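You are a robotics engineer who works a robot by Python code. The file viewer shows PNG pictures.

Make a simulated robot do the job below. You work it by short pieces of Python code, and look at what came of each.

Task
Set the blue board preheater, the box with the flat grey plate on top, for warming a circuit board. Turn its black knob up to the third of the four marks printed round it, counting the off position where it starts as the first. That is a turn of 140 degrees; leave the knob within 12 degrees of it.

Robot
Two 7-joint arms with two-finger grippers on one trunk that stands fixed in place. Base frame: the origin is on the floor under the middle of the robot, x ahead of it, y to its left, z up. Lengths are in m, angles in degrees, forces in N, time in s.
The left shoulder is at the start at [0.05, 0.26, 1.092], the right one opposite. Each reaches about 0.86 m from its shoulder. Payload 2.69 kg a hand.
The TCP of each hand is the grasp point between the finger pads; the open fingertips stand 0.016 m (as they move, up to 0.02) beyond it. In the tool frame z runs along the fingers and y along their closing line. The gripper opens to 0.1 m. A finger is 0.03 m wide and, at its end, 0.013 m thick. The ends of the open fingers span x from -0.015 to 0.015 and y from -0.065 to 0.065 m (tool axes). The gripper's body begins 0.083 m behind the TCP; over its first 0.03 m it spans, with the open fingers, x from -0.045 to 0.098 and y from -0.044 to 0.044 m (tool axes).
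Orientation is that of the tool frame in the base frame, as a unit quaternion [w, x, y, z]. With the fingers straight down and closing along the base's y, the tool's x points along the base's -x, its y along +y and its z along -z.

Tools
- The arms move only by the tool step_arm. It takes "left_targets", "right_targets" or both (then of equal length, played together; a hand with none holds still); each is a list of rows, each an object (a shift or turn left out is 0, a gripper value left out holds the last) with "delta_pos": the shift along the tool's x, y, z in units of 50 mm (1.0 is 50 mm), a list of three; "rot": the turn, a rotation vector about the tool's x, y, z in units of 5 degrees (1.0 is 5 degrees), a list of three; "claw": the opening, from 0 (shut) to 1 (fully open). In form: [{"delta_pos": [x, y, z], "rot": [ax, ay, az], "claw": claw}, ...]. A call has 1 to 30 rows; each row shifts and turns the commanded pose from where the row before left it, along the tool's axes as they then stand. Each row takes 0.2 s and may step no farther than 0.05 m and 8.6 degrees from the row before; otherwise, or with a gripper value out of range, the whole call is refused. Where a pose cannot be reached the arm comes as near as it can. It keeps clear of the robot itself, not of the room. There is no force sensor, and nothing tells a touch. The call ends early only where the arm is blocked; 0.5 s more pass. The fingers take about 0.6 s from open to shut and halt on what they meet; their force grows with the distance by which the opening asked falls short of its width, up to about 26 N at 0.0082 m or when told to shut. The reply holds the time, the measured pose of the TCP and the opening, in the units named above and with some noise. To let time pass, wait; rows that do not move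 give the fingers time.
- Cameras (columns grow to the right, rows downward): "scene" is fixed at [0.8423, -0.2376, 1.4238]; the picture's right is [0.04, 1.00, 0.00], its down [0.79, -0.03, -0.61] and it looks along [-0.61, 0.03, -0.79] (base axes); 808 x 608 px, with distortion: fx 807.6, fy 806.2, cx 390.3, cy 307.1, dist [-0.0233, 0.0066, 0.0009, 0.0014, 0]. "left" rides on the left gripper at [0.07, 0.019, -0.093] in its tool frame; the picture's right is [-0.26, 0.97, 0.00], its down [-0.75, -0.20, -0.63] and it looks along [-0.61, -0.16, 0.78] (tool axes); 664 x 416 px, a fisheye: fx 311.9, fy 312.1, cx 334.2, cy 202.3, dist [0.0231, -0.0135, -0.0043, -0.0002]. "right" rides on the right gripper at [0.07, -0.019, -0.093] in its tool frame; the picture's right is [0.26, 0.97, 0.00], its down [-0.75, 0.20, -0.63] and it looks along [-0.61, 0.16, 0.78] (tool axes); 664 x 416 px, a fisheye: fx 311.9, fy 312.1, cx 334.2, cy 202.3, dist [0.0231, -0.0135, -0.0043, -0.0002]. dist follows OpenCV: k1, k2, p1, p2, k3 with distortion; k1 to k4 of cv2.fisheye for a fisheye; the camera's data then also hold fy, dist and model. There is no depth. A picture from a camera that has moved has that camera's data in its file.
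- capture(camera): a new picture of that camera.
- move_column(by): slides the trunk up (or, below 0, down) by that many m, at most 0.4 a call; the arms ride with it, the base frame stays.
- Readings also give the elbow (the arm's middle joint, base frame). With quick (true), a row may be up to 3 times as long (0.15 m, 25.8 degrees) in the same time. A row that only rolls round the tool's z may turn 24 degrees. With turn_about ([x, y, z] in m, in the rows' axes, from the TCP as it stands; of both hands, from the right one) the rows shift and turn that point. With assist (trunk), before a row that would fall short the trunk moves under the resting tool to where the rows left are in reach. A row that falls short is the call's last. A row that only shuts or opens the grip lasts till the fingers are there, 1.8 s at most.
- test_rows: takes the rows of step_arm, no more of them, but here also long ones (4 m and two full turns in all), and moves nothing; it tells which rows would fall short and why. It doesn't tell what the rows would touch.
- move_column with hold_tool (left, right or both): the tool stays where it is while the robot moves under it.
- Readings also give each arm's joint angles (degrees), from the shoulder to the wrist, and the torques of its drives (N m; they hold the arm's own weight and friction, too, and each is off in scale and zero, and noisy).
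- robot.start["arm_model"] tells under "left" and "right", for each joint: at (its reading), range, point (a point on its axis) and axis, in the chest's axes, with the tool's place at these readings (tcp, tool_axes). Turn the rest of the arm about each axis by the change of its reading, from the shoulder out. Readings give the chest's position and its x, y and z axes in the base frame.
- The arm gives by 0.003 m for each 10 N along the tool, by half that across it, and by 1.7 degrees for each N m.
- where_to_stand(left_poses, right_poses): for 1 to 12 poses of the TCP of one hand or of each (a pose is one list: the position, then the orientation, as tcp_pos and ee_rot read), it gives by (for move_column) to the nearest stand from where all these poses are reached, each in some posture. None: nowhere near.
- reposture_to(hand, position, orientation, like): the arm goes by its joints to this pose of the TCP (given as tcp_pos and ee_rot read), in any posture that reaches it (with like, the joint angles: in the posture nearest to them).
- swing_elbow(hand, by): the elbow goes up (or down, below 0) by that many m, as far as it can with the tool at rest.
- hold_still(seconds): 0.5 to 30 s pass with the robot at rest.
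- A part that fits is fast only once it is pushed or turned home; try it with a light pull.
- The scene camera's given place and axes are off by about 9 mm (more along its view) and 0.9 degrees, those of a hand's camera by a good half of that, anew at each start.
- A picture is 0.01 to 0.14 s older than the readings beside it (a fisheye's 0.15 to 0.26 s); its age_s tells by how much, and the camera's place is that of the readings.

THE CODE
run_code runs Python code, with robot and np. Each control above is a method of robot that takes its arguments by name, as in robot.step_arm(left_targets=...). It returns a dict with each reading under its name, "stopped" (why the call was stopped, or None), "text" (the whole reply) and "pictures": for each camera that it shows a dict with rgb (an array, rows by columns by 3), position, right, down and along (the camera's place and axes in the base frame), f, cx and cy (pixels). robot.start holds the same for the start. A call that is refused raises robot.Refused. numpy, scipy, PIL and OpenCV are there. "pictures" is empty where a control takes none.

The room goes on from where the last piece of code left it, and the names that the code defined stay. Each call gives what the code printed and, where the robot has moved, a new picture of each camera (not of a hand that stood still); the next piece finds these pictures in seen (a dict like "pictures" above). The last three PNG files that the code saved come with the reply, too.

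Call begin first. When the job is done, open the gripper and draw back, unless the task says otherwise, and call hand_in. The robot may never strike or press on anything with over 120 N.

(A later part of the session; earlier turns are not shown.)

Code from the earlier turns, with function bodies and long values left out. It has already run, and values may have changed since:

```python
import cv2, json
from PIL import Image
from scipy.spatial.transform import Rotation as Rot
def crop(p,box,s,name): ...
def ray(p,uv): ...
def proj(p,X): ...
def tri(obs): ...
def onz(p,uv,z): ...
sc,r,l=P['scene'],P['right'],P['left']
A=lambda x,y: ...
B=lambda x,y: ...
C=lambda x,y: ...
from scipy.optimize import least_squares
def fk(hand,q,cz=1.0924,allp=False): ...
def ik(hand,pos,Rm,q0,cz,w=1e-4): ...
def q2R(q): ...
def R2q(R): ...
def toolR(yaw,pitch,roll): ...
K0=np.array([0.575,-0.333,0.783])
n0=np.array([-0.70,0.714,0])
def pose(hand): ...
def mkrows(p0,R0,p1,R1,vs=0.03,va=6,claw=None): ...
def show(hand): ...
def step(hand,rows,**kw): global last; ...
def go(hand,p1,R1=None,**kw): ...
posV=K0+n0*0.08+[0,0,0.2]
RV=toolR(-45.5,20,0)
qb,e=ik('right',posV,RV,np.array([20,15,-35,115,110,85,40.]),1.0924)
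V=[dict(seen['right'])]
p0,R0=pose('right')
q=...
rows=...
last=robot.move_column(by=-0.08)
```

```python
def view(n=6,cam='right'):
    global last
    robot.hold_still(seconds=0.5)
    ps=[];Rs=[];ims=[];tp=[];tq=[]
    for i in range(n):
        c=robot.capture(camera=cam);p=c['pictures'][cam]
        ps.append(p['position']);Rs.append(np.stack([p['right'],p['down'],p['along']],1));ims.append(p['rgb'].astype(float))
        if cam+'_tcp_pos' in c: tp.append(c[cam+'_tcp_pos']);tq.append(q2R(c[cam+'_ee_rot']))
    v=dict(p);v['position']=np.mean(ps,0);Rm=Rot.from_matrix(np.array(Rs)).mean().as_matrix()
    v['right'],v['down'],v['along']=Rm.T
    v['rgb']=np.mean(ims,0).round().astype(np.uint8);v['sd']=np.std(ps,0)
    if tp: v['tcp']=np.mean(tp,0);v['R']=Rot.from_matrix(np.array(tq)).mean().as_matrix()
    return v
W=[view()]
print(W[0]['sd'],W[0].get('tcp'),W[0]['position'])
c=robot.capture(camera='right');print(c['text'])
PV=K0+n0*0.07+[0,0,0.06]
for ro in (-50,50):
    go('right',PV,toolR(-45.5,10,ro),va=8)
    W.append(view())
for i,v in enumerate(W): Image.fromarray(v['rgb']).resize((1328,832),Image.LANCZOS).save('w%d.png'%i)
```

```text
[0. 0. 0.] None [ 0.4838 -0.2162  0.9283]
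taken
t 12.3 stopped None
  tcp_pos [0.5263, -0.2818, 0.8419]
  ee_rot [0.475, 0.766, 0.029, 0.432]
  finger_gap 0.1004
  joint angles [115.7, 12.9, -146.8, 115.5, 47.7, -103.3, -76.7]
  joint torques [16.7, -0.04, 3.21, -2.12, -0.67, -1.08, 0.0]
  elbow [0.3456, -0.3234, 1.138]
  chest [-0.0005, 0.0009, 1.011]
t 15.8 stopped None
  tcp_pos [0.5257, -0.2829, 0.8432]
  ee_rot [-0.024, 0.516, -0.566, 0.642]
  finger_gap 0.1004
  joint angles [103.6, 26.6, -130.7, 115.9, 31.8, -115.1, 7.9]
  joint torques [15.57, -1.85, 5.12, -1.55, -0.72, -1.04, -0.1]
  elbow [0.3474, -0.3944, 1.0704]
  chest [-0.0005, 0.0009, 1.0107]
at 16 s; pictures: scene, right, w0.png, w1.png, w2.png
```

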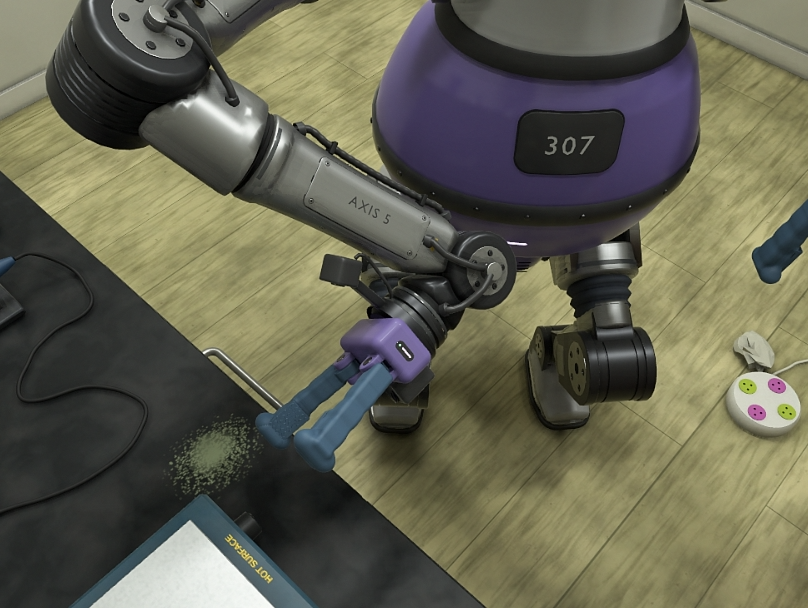

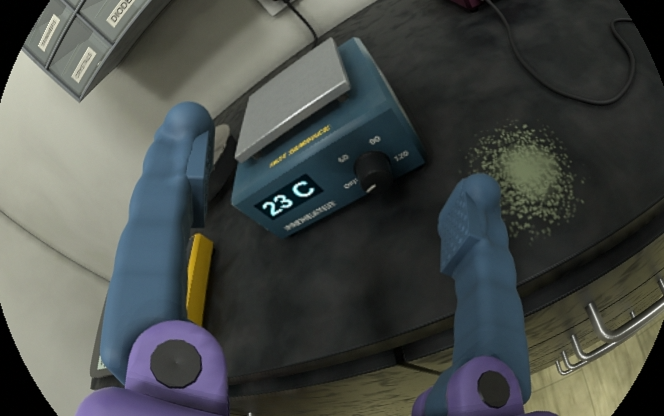

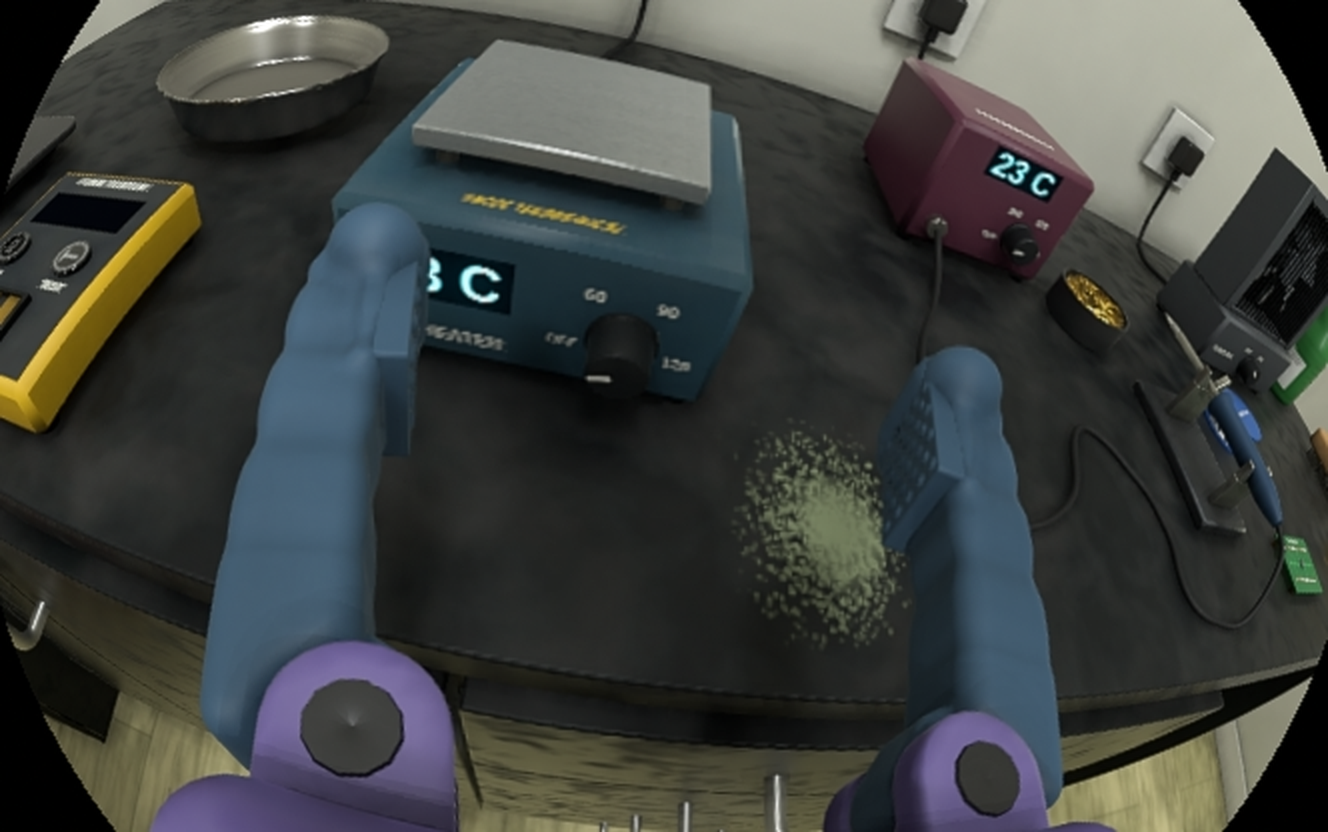

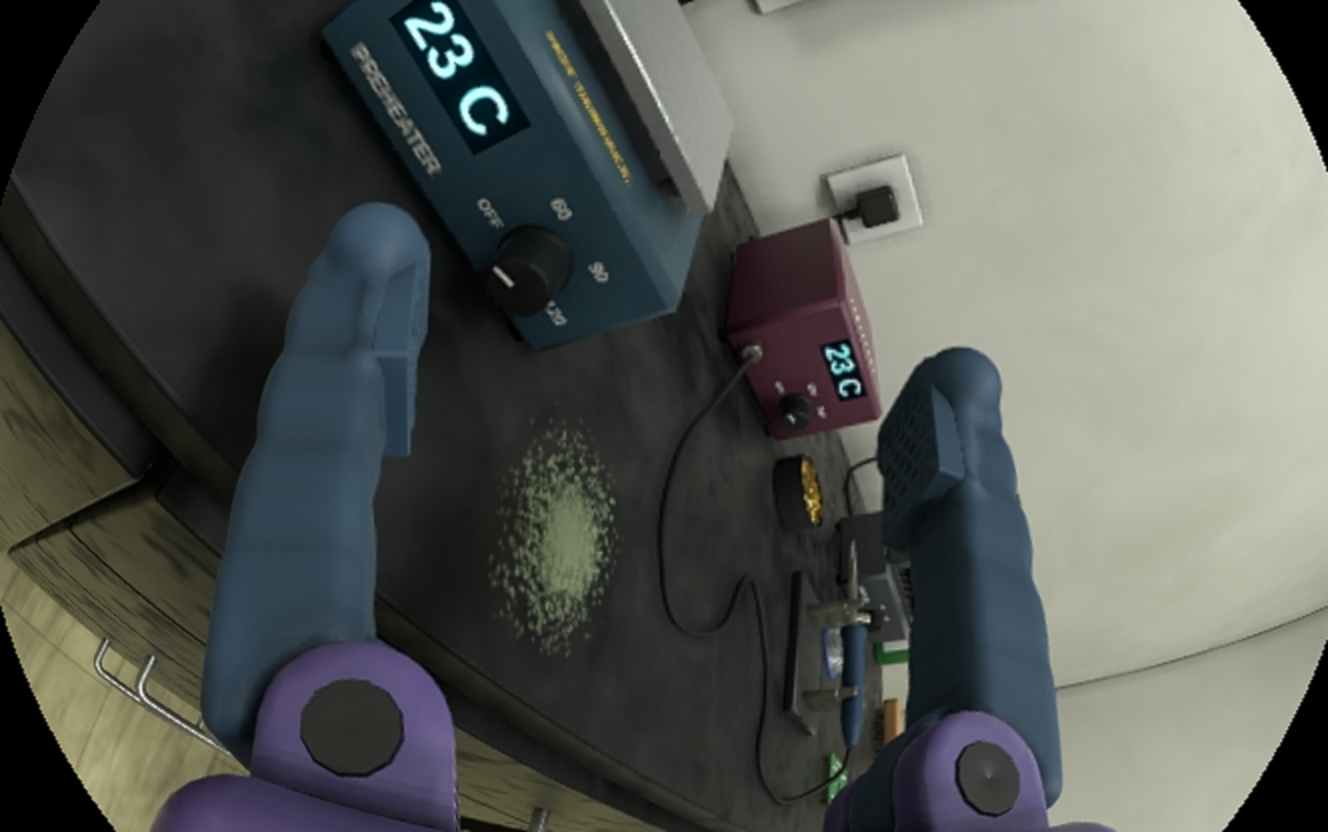

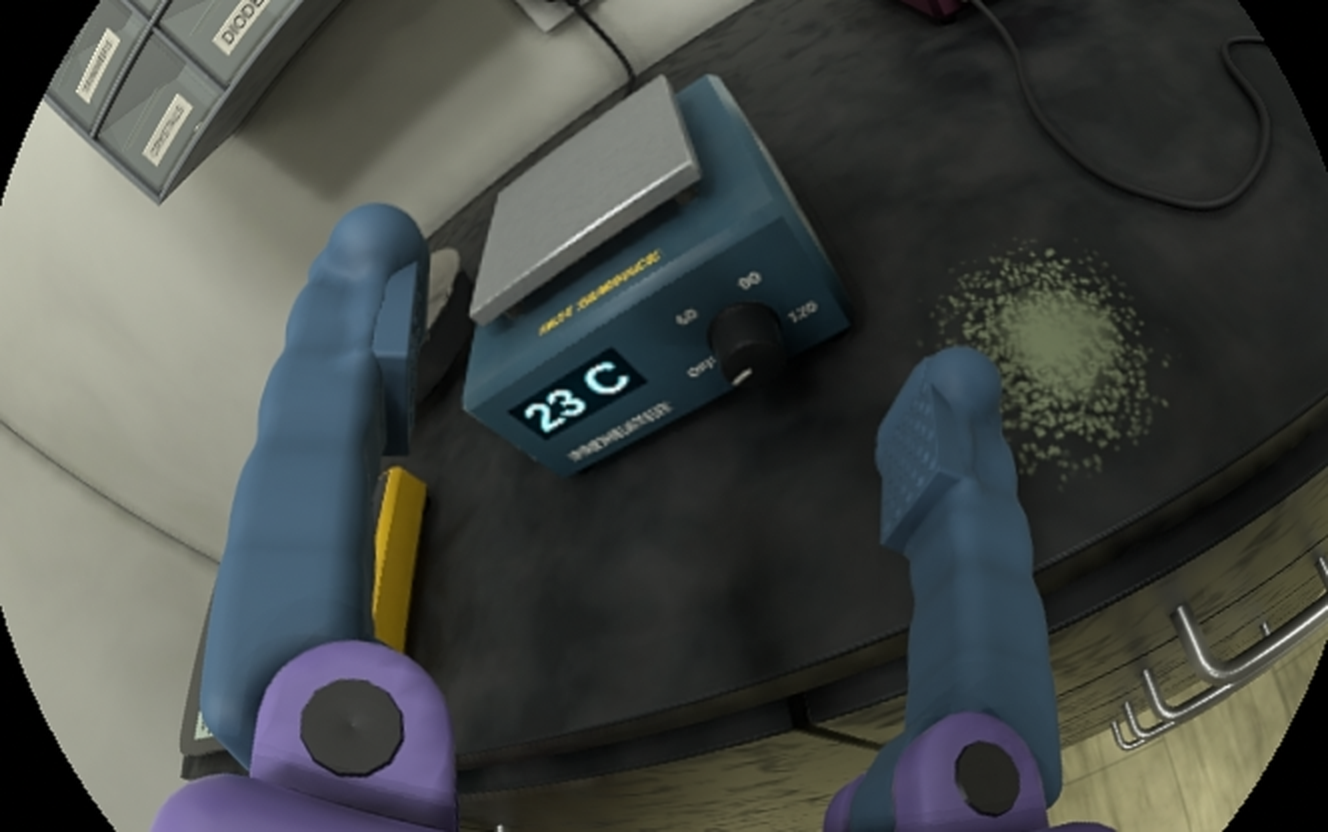

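```python
h2=lambda x,y:((x)/2-0.5,(y)/2-0.5)
a5=lambda x,y:(170+x/5-0.5,60+y/5-0.5)
v5=lambda x,y:(190+x/5-0.5,70+y/5-0.5)
b6=lambda x,y:(230+x/6-0.5,190+y/6-0.5)
views={'w0':W[0],'w1':W[1],'w2':W[2],'v0':V[0],'v1':V[1],'r':r}
obs={
'w0':{'60':a5(640,439),'90':a5(821,480),'120':a5(841,612),'OFF':a5(554,549),'ptr':a5(646,647),'dTR':a5(437,361),'dBR':a5(427,487),'pFR':a5(922,172),'pFL':a5(184,15),'pBR':h2(711,85),'pBL':h2(499,41),'stain':h2(828,533),'jack':h2(938,228)},
'w1':{'60':h2(561,209),'90':h2(598,272),'OFF':h2(490,213),'ptr':h2(503,276),'dTR':h2(529,125),'dBR':h2(475,154),'pFR':h2(707,208),'pBR':h2(732,123),'stain':h2(567,541),'jack':h2(753,353)},
'w2':{'60':h2(687,317),'90':h2(750,280),'120':h2(803,311),'OFF':h2(702,367),'ptr':h2(742,376),'dTR':h2(613,347),'dBR':h2(647,371),'pFR':h2(696,164),'pFL':h2(471,312),'pBR':h2(665,76),'pBL':h2(499,193),'stain':h2(1056,337)},
'v0':{'60':v5(497,688),'90':v5(613,712),'120':v5(633,768),'OFF':v5(449,728),'ptr':v5(496,808),'dTR':v5(368,648),'dBR':v5(364,695),'pFR':v5(685,525),'pFL':v5(183,412),'pBR':v5(736,183),'pBL':v5(320,90)},
'v1':{'60':a5(617,521),'90':a5(762,554),'120':a5(780,638),'OFF':a5(549,589),'ptr':a5(623,684),'dTR':a5(454,466),'dBR':a5(445,545),'pFR':a5(855,303),'pFL':a5(228,172)},
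'r':{'pFR':b6(472,470),'pFL':b6(674,664),'pBR':b6(166,578),'pBL':b6(382,756),'ptr':b6(668,315)},
}
def corr(p,c):
    v=dict(p);Rm=np.stack([p['right'],p['down'],p['along']],1)
    v['position']=p['position']+Rm@c[:3];R2=Rm@Rot.from_rotvec(c[3:6]).as_matrix()
    v['right'],v['down'],v['along']=R2.T;return v
def bundle(views,obs,sp=0.0008,sr=0.002,spx=0.5):
    names=sorted({k for o in obs.values() for k in o});vn=list(obs)
    X0=np.array([tri([(views[v],obs[v][n]) for v in vn if n in obs[v]])[0] for n in names])
    def un(x): return x[:6],x[6:6+6*len(vn)].reshape(-1,6),x[6+6*len(vn):].reshape(-1,3)
    def f(x):
        c,dv,X=un(x);res=[]
        for i,v in enumerate(vn):
            p=corr(corr(views[v],dv[i]),c);ns=list(obs[v])
            w=np.array([0.3 if n in('stain','jack') else 1 for n in ns])[:,None]
            res.append(((proj(p,X[[names.index(n) for n in ns]])-np.array([obs[v][n] for n in ns]))*w).ravel()/spx)
        res+= [c[:3]/0.003,c[3:]/0.006,(dv[:,:3]/sp).ravel(),(dv[:,3:]/sr).ravel()]
        return np.concatenate(res)
    s=least_squares(f,np.r_[np.zeros(6+6*len(vn)),X0.ravel()],loss='soft_l1',x_scale=0.001)
    c,dv,X=un(s.x);cov=np.linalg.inv(s.jac.T@s.jac);sd=np.sqrt(np.diag(cov))
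    print('rms',np.sqrt(np.mean(s.fun**2)),'c',c,'sd',sd[:6])
    for n,x,e in zip(names,X,un(sd)[2]): print(n,x,e)
    return c,dict(zip(vn,dv)),dict(zip(names,X))
cc,dv,X=bundle(views,obs)
print(dv)
for a,b in [('pFL','pFR'),('pBL','pBR'),('pFR','pBR'),('pFL','pBL'),('dTR','90'),('OFF','120')]:
    d=X[b]-X[a];print(a,b,np.linalg.norm(d).round(4),np.degrees(np.arctan2(d[1],d[0])).round(1),d[2].round(4))
```

```text
rms 1.2076176657139428 c [-0.0016  0.0004  0.0016 -0.0018 -0.0075 -0.0021] sd [0.0013 0.0014 0.0021 0.0033 0.0044 0.0049]
120 [ 0.5731 -0.3518  0.7716] [0.0016 0.0015 0.0017]
60 [ 0.5965 -0.3282  0.795 ] [0.0016 0.0013 0.0012]
90 [ 0.5793 -0.3458  0.7946] [0.0015 0.0014 0.0013]
OFF [ 0.6026 -0.3222  0.7721] [0.0017 0.0013 0.0014]
dBR [ 0.6161 -0.3087  0.7794] [0.0019 0.0013 0.0014]
dTR [ 0.6164 -0.309   0.8001] [0.0018 0.0013 0.0012]
jack [ 0.5806 -0.5957  0.7698] [0.0051 0.0221 0.0079]
pBL [ 0.7368 -0.3673  0.8303] [0.0028 0.0018 0.0014]
pBR [ 0.6662 -0.4394  0.8289] [0.0019 0.0019 0.0012]
pFL [ 0.6666 -0.2957  0.8301] [0.0021 0.0014 0.0011]
pFR [ 0.5957 -0.3681  0.8279] [0.0016 0.0015 0.0011]
ptr [ 0.5792 -0.3202  0.7756] [0.0016 0.0013 0.0014]
stain [ 0.4933 -0.3736  0.7445] [0.0016 0.0033 0.0035]
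{'w0': array([ 0.0004, -0.0002,  0.0002,  0.0002, -0.0004,  0.0002]), 'w1': array([-0.    , -0.0003,  0.0001, -0.0004, -0.0002,  0.0017]), 'w2': array([-0.0004,  0.0006, -0.0004,  0.0004,  0.0004, -0.0001]), 'v0': array([-0.0041,  0.0011, -0.0001, -0.0023, -0.0068, -0.0074]), 'v1': array([ 0.0015, -0.001 ,  0.0006,  0.001 ,  0.0024,  0.0004]), 'r': array([ 0.    , -0.0001, -0.0002,  0.0002,  0.0001,  0.    ])}
pFL pFR 0.1014 -134.4 -0.0022
pBL pBR 0.1009 -134.4 -0.0014
pFR pBR 0.1003 -45.3 0.001
pFL pBL 0.1003 -45.6 0.0002
dTR 90 0.0526 -135.3 -0.0055
OFF 120 0.0418 -134.9 -0.0005
at 16 s; pictures: none, as the robot has not moved
```

```python
ax=np.array([np.cos(np.radians(-45)),np.sin(np.radians(-45)),0]); up=np.array([0,0,1.]); rt=np.cross(ax,up)
C0=np.array([0.5879,-0.3370,0.7773])
loc=lambda P_:np.array([(P_-C0)@rt,(P_-C0)@up,-(P_-C0)@ax])  # right, up, out of the face
cv={k:corr(corr(views[k],dv[k]),cc) for k in views}
for k,uvs in {'w0':[(380,638),(600,676),(900,699),(1060,697),(100,540)],'w1':[(380,592),(230,462),(500,680)],'w2':[(470,745),(700,700),(900,632),(1050,562)]}.items():
    print(k,[loc(onz(cv[k],h2(*uv),0.7445)) for uv in uvs])
# seam corner on the bench front, box bottom corner
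print('box bottom corner',loc(tri([(cv['w0'],h2(697,399)),(cv['w1'],h2(538,351)),(cv['w2'],h2(850,322))])[0]))
print('bench z by edge:')
for z in (0.735,0.74,0.745,0.75):
    print(z,[loc(onz(cv[k],h2(*uv),z))[2].round(4) for k,uv in [('w0',(600,676)),('w1',(380,592)),('w2',(700,700)),('v0',(600,642))]])
go('right',PV,toolR(-45,10,0),va=8,claw=0.36)
Wg=view()
Image.fromarray(Wg['rgb']).resize((1328,832),Image.LANCZOS).save('w0.png')
crop(robot.capture(camera='scene')['pictures']['scene'],(200,270,480,560),4,'a.png')
```

```text
w0 [array([-0.0563, -0.0328,  0.1072]), array([ 0.0096, -0.0328,  0.1057]), array([ 0.1117, -0.0328,  0.1057]), array([ 0.1922, -0.0328,  0.1069]), array([-0.1658, -0.0328,  0.1056])]
w1 [array([ 0.0275, -0.0328,  0.1054]), array([-0.0266, -0.0328,  0.1062]), array([ 0.0824, -0.0328,  0.105 ])]
w2 [array([-0.1684, -0.0328,  0.1031]), array([-0.0557, -0.0328,  0.1068]), array([ 0.0112, -0.0328,  0.107 ]), array([ 0.0574, -0.0328,  0.1061])]
box bottom corner [ 0.0331 -0.0207  0.0006]
bench z by edge:
0.735 [np.float64(0.103), np.float64(0.1013), np.float64(0.1037), np.float64(0.1026)]
0.74 [np.float64(0.1044), np.float64(0.1035), np.float64(0.1054), np.float64(0.1034)]
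0.745 [np.float64(0.1059), np.float64(0.1056), np.float64(0.107), np.float64(0.1042)]
0.75 [np.float64(0.1073), np.float64(0.1078), np.float64(0.1086), np.float64(0.1049)]
t 18.0 stopped None
  tcp_pos [0.5259, -0.2828, 0.8432]
  ee_rot [0.248, 0.706, -0.296, 0.594]
  finger_gap 0.0362
  joint angles [111.8, 18.8, -141.2, 115.9, 41.8, -108.5, -32.1]
  joint torques [16.63, -1.11, 3.77, -1.62, -0.61, -0.96, -0.09]
  elbow [0.351, -0.3534, 1.1139]
  chest [-0.0007, -0.0004, 1.0116]
at 18 s; pictures: scene, right, w0.png, a.png
```

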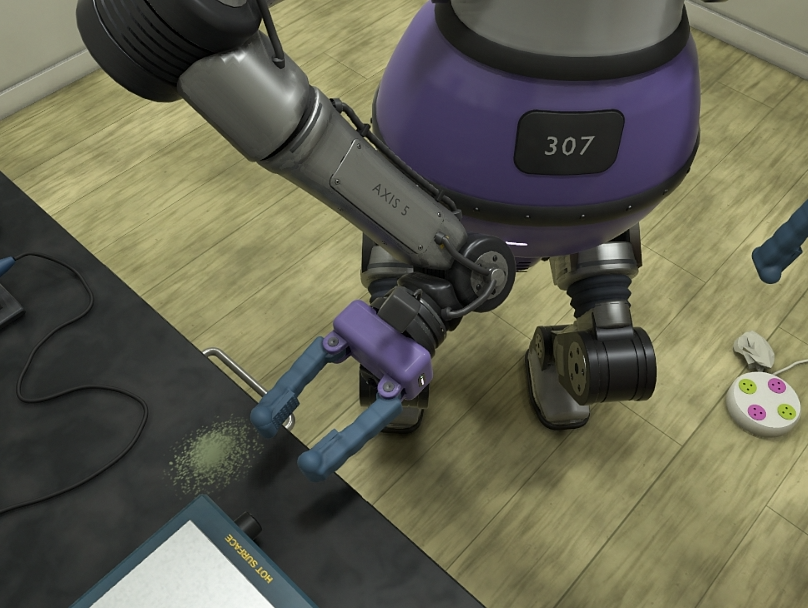

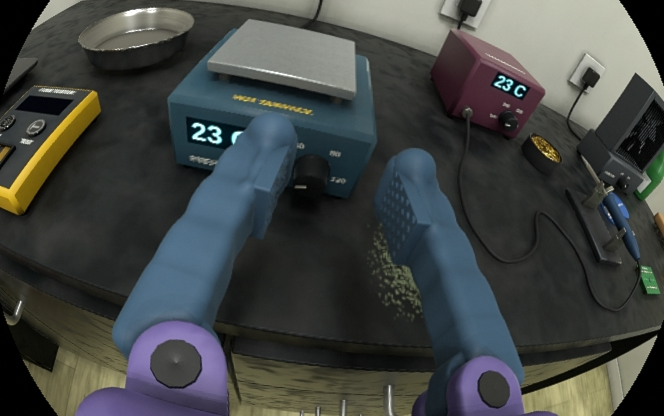

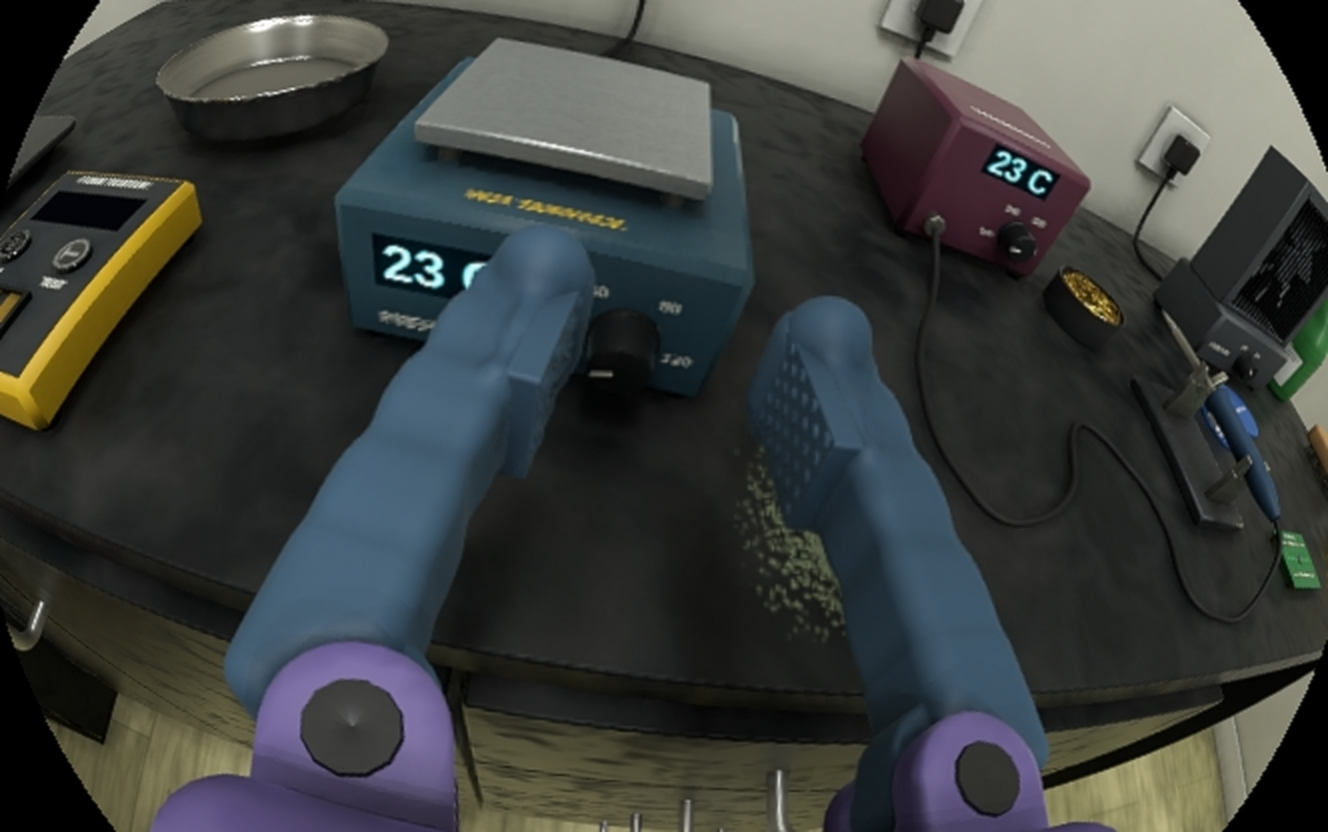

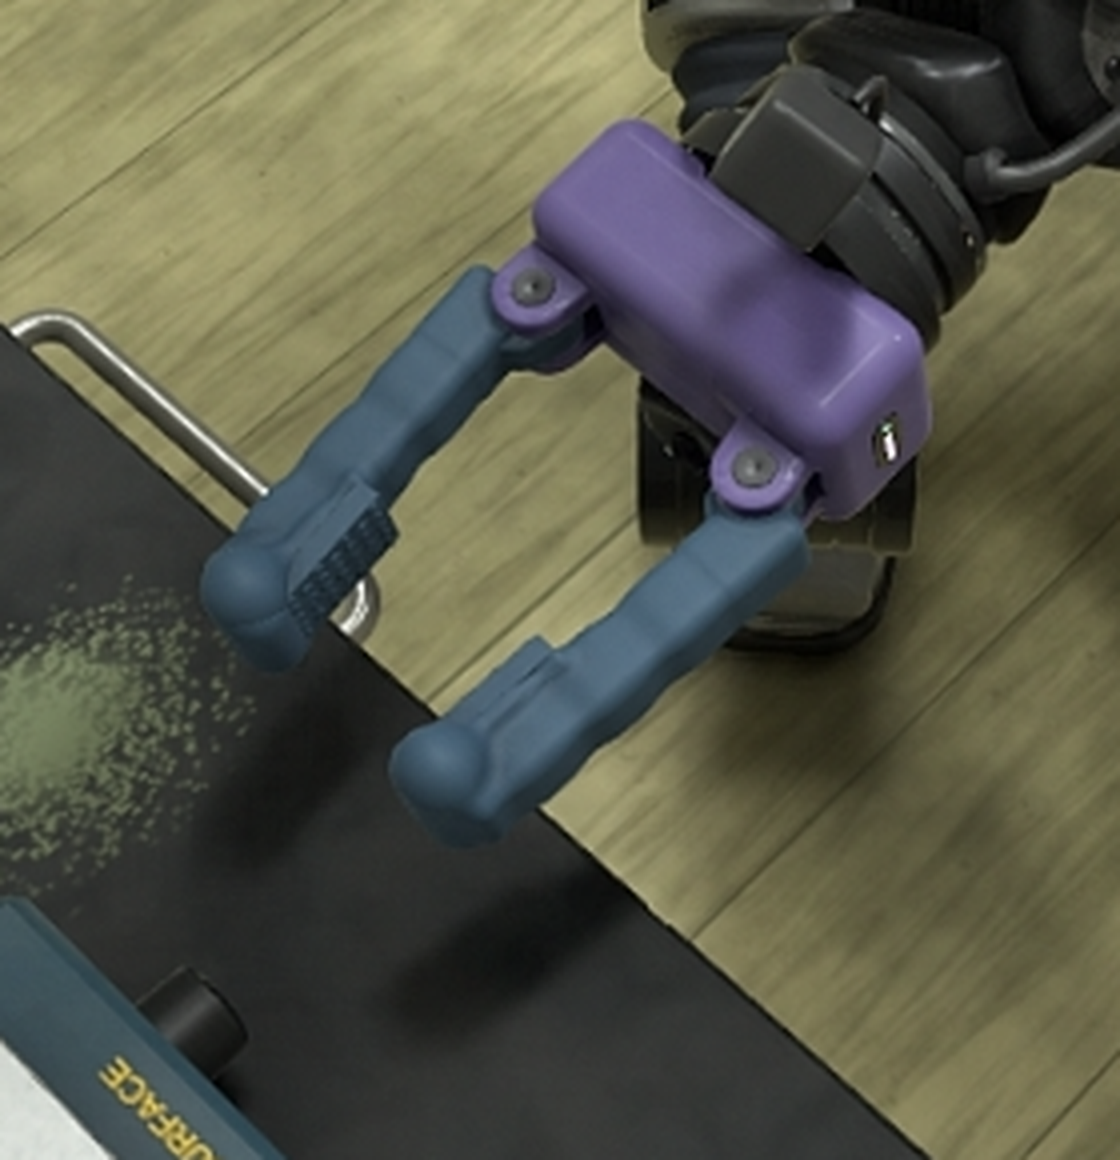

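```python
def warp(p,pts,shape):
    uv=proj(p,pts).astype(np.float32).reshape(*shape,2)
    return cv2.remap(p['rgb'],uv[...,0],uv[...,1],cv2.INTER_CUBIC)
gx,gy=np.meshgrid(np.arange(0.475,0.53,0.0005),np.arange(-0.39,-0.345,0.0005))
for z in np.arange(0.740,0.7581,0.002):
    pts=np.stack([gx.ravel(),gy.ravel(),np.full(gx.size,z)],1)
    I={}
    for k in ['w0','w1','w2','v1','v0']:
        g=warp(cv[k],pts,gx.shape)[...,1].astype(np.float32);g=cv2.GaussianBlur(g,(0,0),1)-cv2.GaussianBlur(g,(0,0),5);I[k]=(g-g.mean())/g.std()
    print(round(z,3),[round(float((I[a]*I[b]).mean()),2) for a,b in [('w0','w1'),('w0','w2'),('w1','w2'),('v1','w1'),('v1','w2'),('v0','w0')]])
def overlay(p,curves,box,s,gam=0.6):
    im=(255*(p['rgb']/255.)**gam).astype(np.uint8)
    im=np.array(Image.fromarray(im).crop(box).resize(((box[2]-box[0])*s,(box[3]-box[1])*s),Image.BICUBIC))
    for cu in curves:
        for u in (proj(p,cu)+0.5-box[:2])*s: cv2.circle(im,(int(round(u[0])),int(round(u[1]))),1,(255,0,0),-1)
    return im
th=np.radians(np.arange(0,360,10))
circ=lambda out,rad:C0-ax*out+rad*(np.outer(np.sin(th),rt)+np.outer(np.cos(th),up))
ims=[]
for k in ['w0','w1','w2']:
    u=proj(cv[k],C0-ax*0.009)[0].round().astype(int)
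    ims.append(overlay(cv[k],[circ(0.018,0.0105),circ(0.0,0.0125)],np.array([u[0]-35,u[1]-35,u[0]+35,u[1]+35]),7))
Image.fromarray(np.hstack(ims)).save('a.png')
```

```text
0.74 [-0.09, 0.2, -0.04, -0.09, 0.05, -0.01]
0.742 [-0.05, 0.49, -0.07, -0.14, 0.29, 0.2]
0.744 [0.28, 0.75, 0.09, 0.03, 0.56, 0.48]
0.746 [0.74, 0.85, 0.71, 0.63, 0.75, 0.73]
0.748 [0.87, 0.7, 0.64, 0.9, 0.78, 0.82]
0.75 [0.5, 0.41, 0.02, 0.28, 0.61, 0.64]
0.752 [0.08, 0.12, -0.12, -0.09, 0.33, 0.32]
0.754 [-0.07, -0.05, -0.04, -0.04, 0.11, 0.02]
0.756 [-0.06, -0.11, 0.06, 0.0, -0.04, -0.16]
0.758 [-0.03, -0.1, 0.06, 0.02, -0.09, -0.19]
at 18 s; pictures: a.png
```

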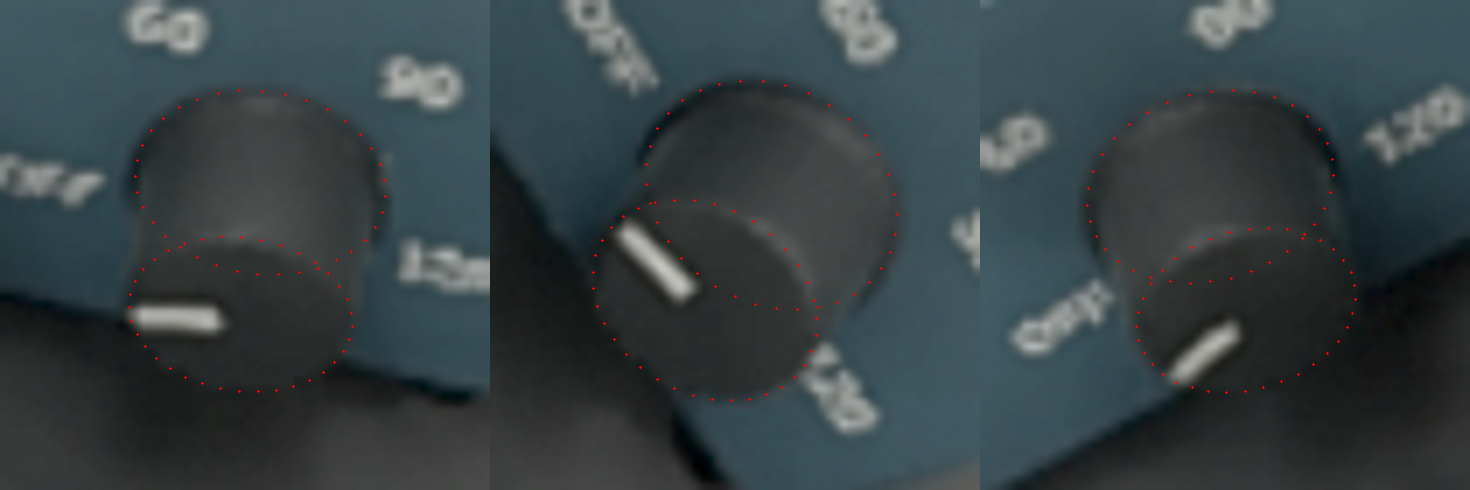

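```python
p0,R0=pose('right')
def totool(p,p0,R0):
    v=dict(p);v['position']=R0.T@(p['position']-p0)
    for k in('right','down','along'): v[k]=R0.T@p[k]
    return v
nom=dict(Wg);nom['position']=np.array([0.07,-0.019,-0.093])
tt=totool(Wg,p0,R0);print(tt['position'],tt['right'],tt['down'],tt['along'])
for k in('right','down','along'): nom[k]=tt[k]
camT=corr(nom,cc);print(camT['position'])
def onp(p,uv,i,val):
    o,d=ray(p,uv);return o+d*(val-o[i])/d[i]
for cam,nm in((nom,'nom'),(camT,'cal')):
    print(nm)
    for uv in [(836,447),(788,525),(787,330),(752,415)]: print(' padR',onp(cam,h2(*uv),1,0.0181))
    for uv in [(541,377),(526,476),(582,290)]: print(' padL',onp(cam,h2(*uv),1,-0.0181))
    for x in (0.015,0.02): print(' hinge',onp(cam,h2(352,720),0,x),onp(cam,h2(988,775),0,x))
    for x in (0.007,0.01): print(' ball',onp(cam,h2(543,274),0,x),onp(cam,h2(829,338),0,x))
im=(255*(Wg['rgb']/255.)**0.7).astype(np.uint8)
crop({'rgb':im},(230,100,460,280),6,'a.png')
```

```text
[ 0.0692 -0.0191 -0.0925] [0.2566 0.9665 0.0011] [-0.7513  0.2002 -0.6288] [-0.608   0.1605  0.7775]
[ 0.0683 -0.0202 -0.092 ]
nom
 padR [ 0.0202  0.0181 -0.0308]
 padR [ 0.0025  0.0181 -0.0304]
 padR [0.0161 0.0181 0.0058]
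 padR [-0.0043  0.0181  0.0045]
 padL [ 0.0812 -0.0181 -0.1074]
 padL [ 0.0857 -0.0181 -0.1077]
 padL [ 0.1004 -0.0181 -0.1471]
 hinge [ 0.015  -0.0329 -0.0751] [ 0.015   0.032  -0.0759]
 hinge [ 0.02   -0.0317 -0.0768] [ 0.02    0.0274 -0.0774]
 ball [ 0.007  -0.0296  0.0224] [0.007  0.035  0.0238]
 ball [ 0.01   -0.0291  0.0169] [0.01   0.0324 0.0182]
cal
 padR [ 0.0158  0.0181 -0.0267]
 padR [-0.0028  0.0181 -0.0262]
 padR [0.011  0.0181 0.0124]
 padR [-0.0107  0.0181  0.0111]
 padL [ 0.0913 -0.0181 -0.1212]
 padL [ 0.1001 -0.0181 -0.1214]
 padL [ 0.1161 -0.0181 -0.1764]
 hinge [ 0.015  -0.034  -0.0749] [ 0.015   0.0288 -0.0753]
 hinge [ 0.02   -0.0327 -0.0765] [ 0.02    0.0242 -0.0769]
 ball [ 0.007  -0.0314  0.0194] [0.007  0.0309 0.0208]
 ball [ 0.01   -0.0308  0.014 ] [0.01   0.0284 0.0153]
at 18 s; pictures: a.png
```

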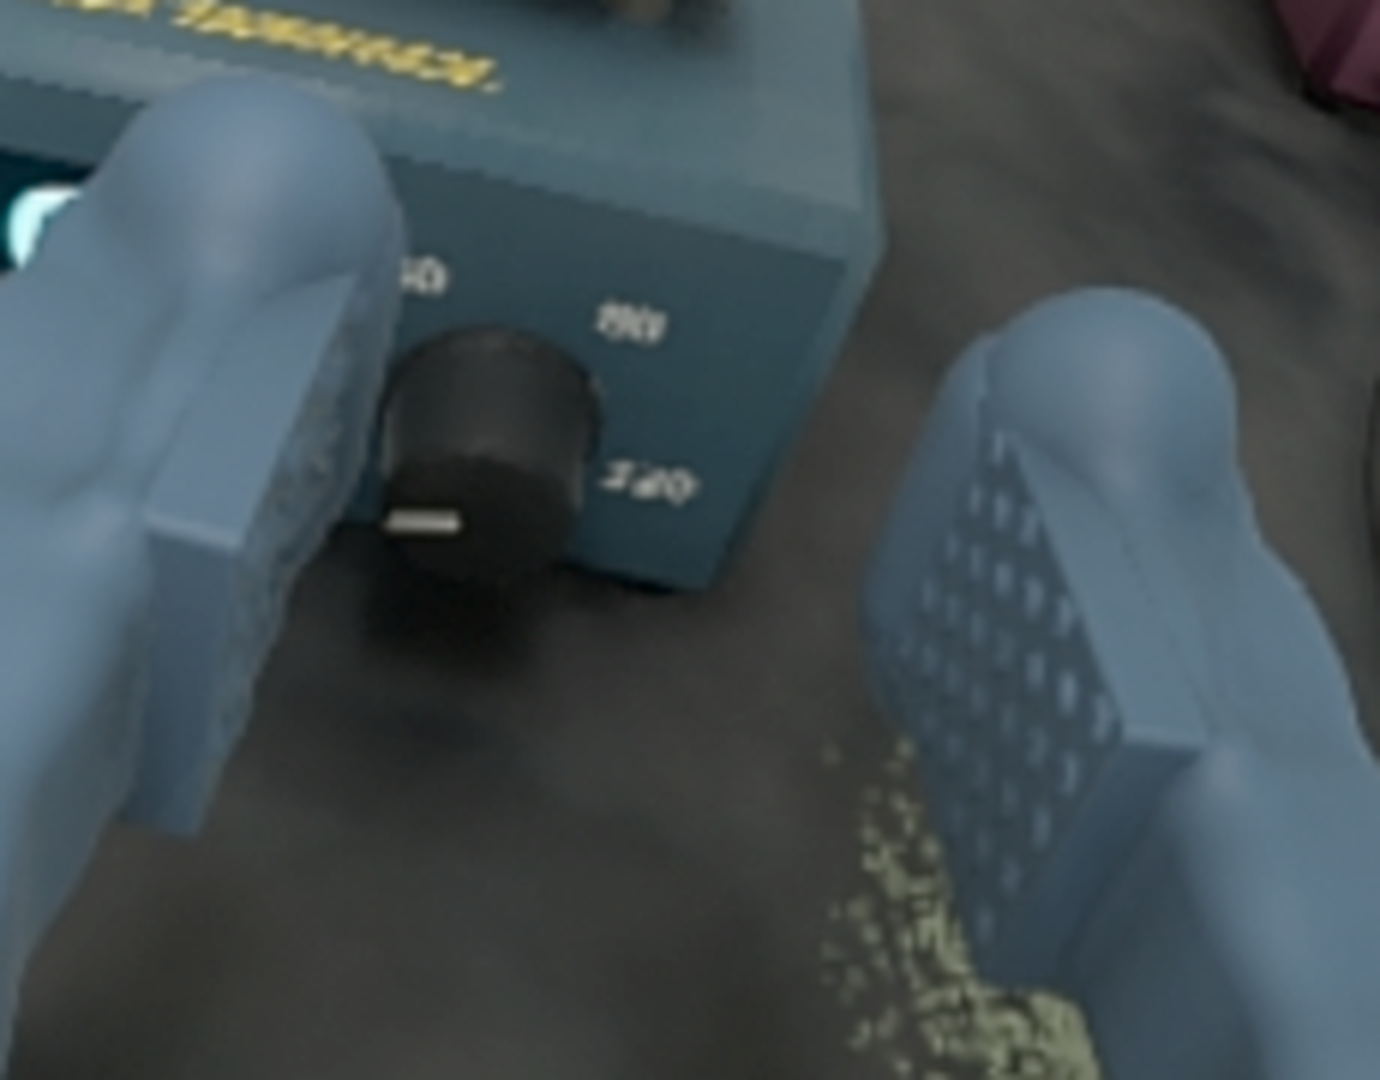

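```python
TILT=10;DX=0.004
def gpose(phi,out,dx=DX,C=None):
    C=C0 if C is None else C
    Ra=Rot.from_rotvec(ax*np.radians(phi)).as_matrix()
    # TCP on a line tilted like the tool; the grip line (out=0.013) lies dx below the pad's middle
    p=-ax*out+up*(dx+(out-0.013)*np.tan(np.radians(TILT)))
    return C+Ra@p,Ra@toolR(-45,TILT,0)
def avgpose(n=6):
    global last
    ps=[];Rs=[]
    for i in range(n):
        last=robot.hold_still(seconds=0.5);p,R=pose('right');ps.append(p);Rs.append(R)
    return np.mean(ps,0),Rot.from_matrix(np.array(Rs)).mean().as_matrix(),np.std(ps,0)
def path(poses,**kw):
    rows=[]
    for (a,A_),(b,B_) in zip(poses[:-1],poses[1:]): rows+=mkrows(a,A_,b,B_,**kw)
    return rows
for cz in (1.012,0.97):
    q=np.array(last['right_joint angles'])
    for phi,out in [(-23.3,0.06),(-23.3,0.024),(0,0.024),(23.3,0.024),(23.3,0.06)]:
        q,e=ik('right',*gpose(phi,out),q,cz);print(cz,phi,out,q.round(0),round(e,4))
pa,Ra_,sd=avgpose();print(pa,sd)
rows=path([(pa,Ra_),gpose(-23.3,0.06),gpose(-23.3,0.024)]+[gpose(f,0.024) for f in np.linspace(-23.3,30,8)[1:]]+[gpose(30,0.06)])
print(len(rows),robot.test_rows(right_targets=rows)['text'])
```

```text
1.012 -23.3 0.06 [ 105.   12. -147.  104.   45. -104.  -51.] 0.0
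1.012 -23.3 0.024 [ 104.   16. -147.  100.   40. -100.  -54.] 0.0
1.012 0 0.024 [ 102.   22. -143.  104.   31. -101.  -35.] 0.0
1.012 23.3 0.024 [ 100.   27. -140.  106.   22. -102.  -15.] 0.0
1.012 23.3 0.06 [  99.   26. -138.  111.   24. -108.  -14.] 0.0
0.97 -23.3 0.06 [ 111.   14. -146.  108.   47. -104.  -54.] 0.0
0.97 -23.3 0.024 [ 110.   17. -147.  104.   42. -100.  -56.] 0.0
0.97 0 0.024 [ 109.   23. -143.  108.   34. -101.  -37.] 0.0
0.97 23.3 0.024 [ 106.   29. -140.  110.   25. -102.  -18.] 0.0
0.97 23.3 0.06 [ 106.   27. -138.  115.   28. -108.  -16.] 0.0
[ 0.5258 -0.2828  0.843 ] [0. 0. 0.]
22 every row is in reach
at 22 s; pictures: scene
```

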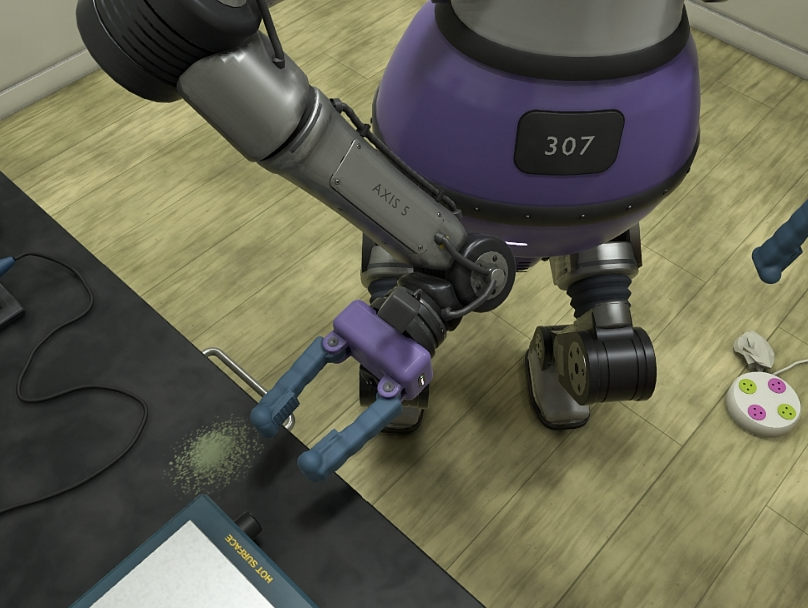

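```python
def goto(pR,**kw):
    go('right',*pR,**kw)
    p,R=pose('right');print('  loc',loc(p),'err',(p-pR[0])*1000,'rot err',np.degrees(Rot.from_matrix(R.T@pR[1]).as_rotvec()).round(2))
def look(name='a.png'):
    v=view(4);p=corr(v,cc)
    u=proj(p,C0-ax*0.009)[0].round().astype(int)
    a=overlay(p,[circ(0.018,0.0105),circ(0.0,0.0125)],np.array([u[0]-85,u[1]-70,u[0]+85,u[1]+70]),5)
    s=robot.capture(camera='scene')['pictures']['scene']['rgb']
    b=np.array(Image.fromarray((255*(s/255.)**0.7).astype(np.uint8)).crop((190,440,330,580)).resize((700,700),Image.BICUBIC))
    Image.fromarray(np.hstack([a,b])).save(name);return v
goto(gpose(0,0.052,dx=0.008),vs=0.015,claw=0.33)
L1=look()
```

```text
t 22.8 stopped None
  tcp_pos [0.5513, -0.2986, 0.7909]
  ee_rot [0.245, 0.707, -0.294, 0.595]
  finger_gap 0.0325
  joint angles [104.6, 18.7, -143.9, 107.8, 36.1, -104.1, -31.4]
  joint torques [17.11, -0.99, 4.05, -1.39, -0.77, -1.13, -0.08]
  elbow [0.3601, -0.3558, 1.075]
  chest [-0.0008, -0.0005, 1.0111]
  loc [-0.0013  0.0136  0.053 ] err [ 0.1696  1.6304 -1.2768] rot err [-0.04 -0.09 -0.19]
at 23 s; pictures: scene, right, a.png
```

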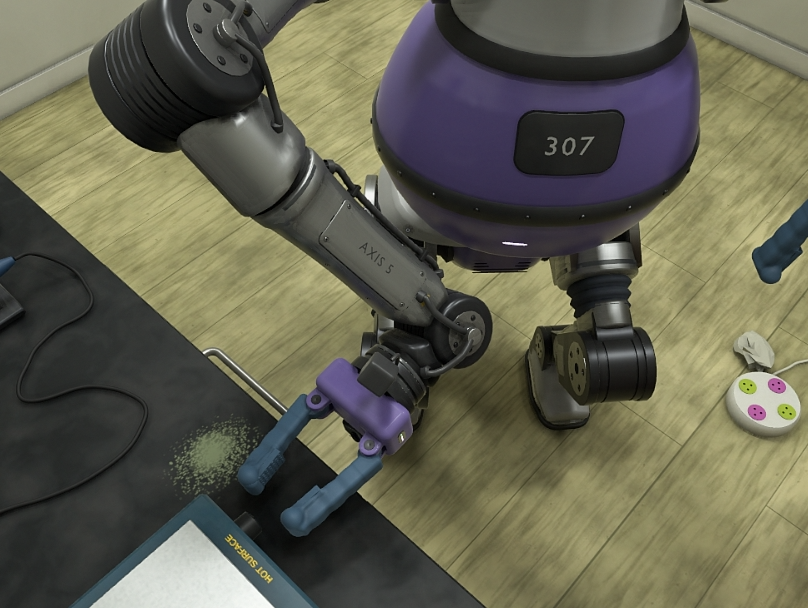

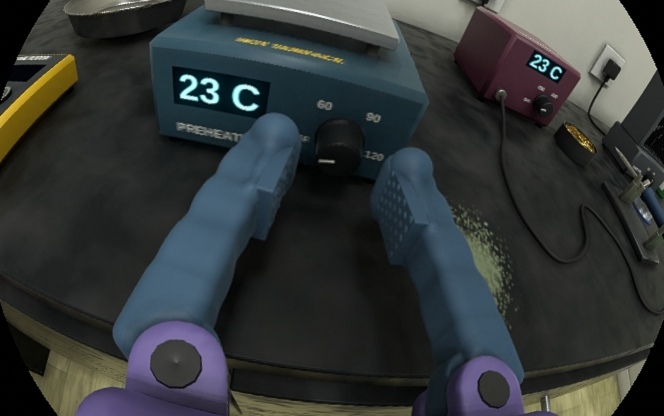

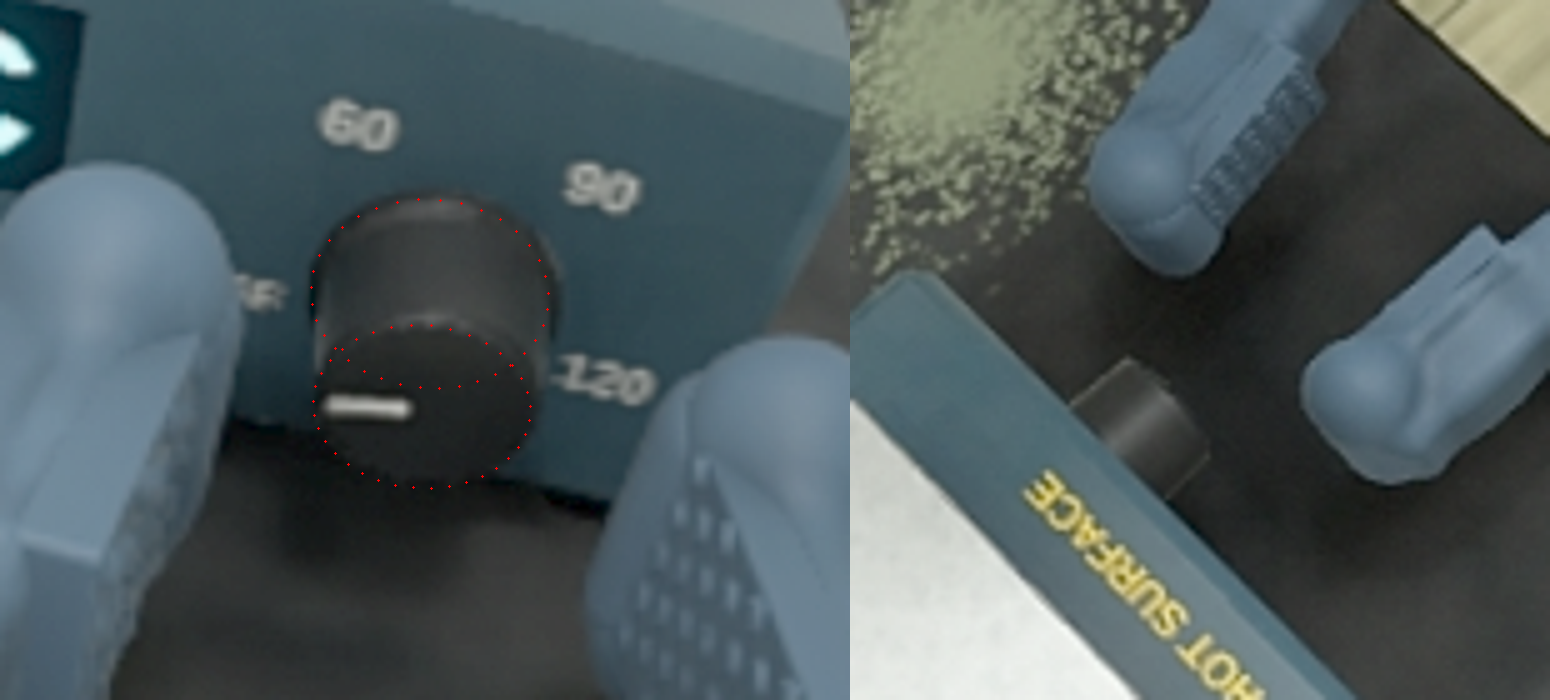

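```python
def rect(p,out,half=0.032,res=0.0001):
    g=np.arange(-half,half,res);u,w=np.meshgrid(g,-g)
    return warp(p,C0-ax*out+np.outer(u.ravel(),rt)+np.outer(w.ravel(),up),u.shape),u,w
def pointer(v):
    p=corr(v,cc);im,u,w=rect(p,0.018,0.013)
    g=im.astype(float).min(2);g[u**2+w**2>0.0122**2]=0
    m=(g>0.55*g.max())&(im[...,2].astype(float)<im[...,0]*1.15)
    n,lab,st,_=cv2.connectedComponentsWithStats(m.astype(np.uint8));m=lab==1+np.argmax(st[1:,4])
    Pn=np.stack([u[m],w[m]],1);c=Pn.mean(0);d=np.linalg.svd(Pn-c,full_matrices=False)[2][0];d*=np.sign(d@c)
    return round(float(np.degrees(np.arctan2(d[0],d[1]))),1),round(float(np.degrees(np.arctan2(c[0],c[1]))),1),(c*1000).round(1)
for v in W+[L1]: print(pointer(v))
C0=C0+rt*0.0004
goto(gpose(-23.3,0.045,dx=0.005),vs=0.01,va=5)
goto(gpose(-23.3,0.028,dx=0.005),vs=0.006)
L2=look();print(pointer(L2))
```

```text
(-102.2, -110.7, array([-5.8, -2.2]))
(-102.7, -110.5, array([-4.9, -1.8]))
(-104.8, -106.9, array([-5.3, -1.6]))
(-102.6, -101.5, array([-4.9, -1. ]))
t 24.7 stopped None
  tcp_pos [0.5593, -0.3035, 0.7893]
  ee_rot [0.387, 0.742, -0.165, 0.522]
  finger_gap 0.0325
  joint angles [104.3, 15.9, -145.2, 103.4, 40.8, -103.9, -54.2]
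  joint torques [16.79, -1.06, 3.69, -1.86, -0.76, -1.16, 0.01]
  elbow [0.3645, -0.3398, 1.0742]
  chest [-0.0002, 0.0016, 1.0101]
  loc [-0.0039  0.012   0.0439] err [ 0.526  -1.0136  2.2255] rot err [ 0.18 -0.17  0.38]
t 25.9 stopped None
  tcp_pos [0.5699, -0.3159, 0.7819]
  ee_rot [0.384, 0.744, -0.168, 0.521]
  finger_gap 0.0325
  joint angles [101.7, 19.8, -142.4, 101.3, 35.9, -103.4, -57.7]
  joint torques [17.32, -1.55, 3.62, -2.53, -0.84, -0.95, -0.01]
  elbow [0.3621, -0.3589, 1.0575]
  chest [-0.0001, 0.0016, 1.0099]
  loc [-0.0026  0.0046  0.0276] err [-0.0564 -0.5544 -2.4214] rot err [0.04 0.22 0.03]
(-101.8, -99.4, array([-4.2, -0.7]))
at 26 s; pictures: scene, right, a.png
```

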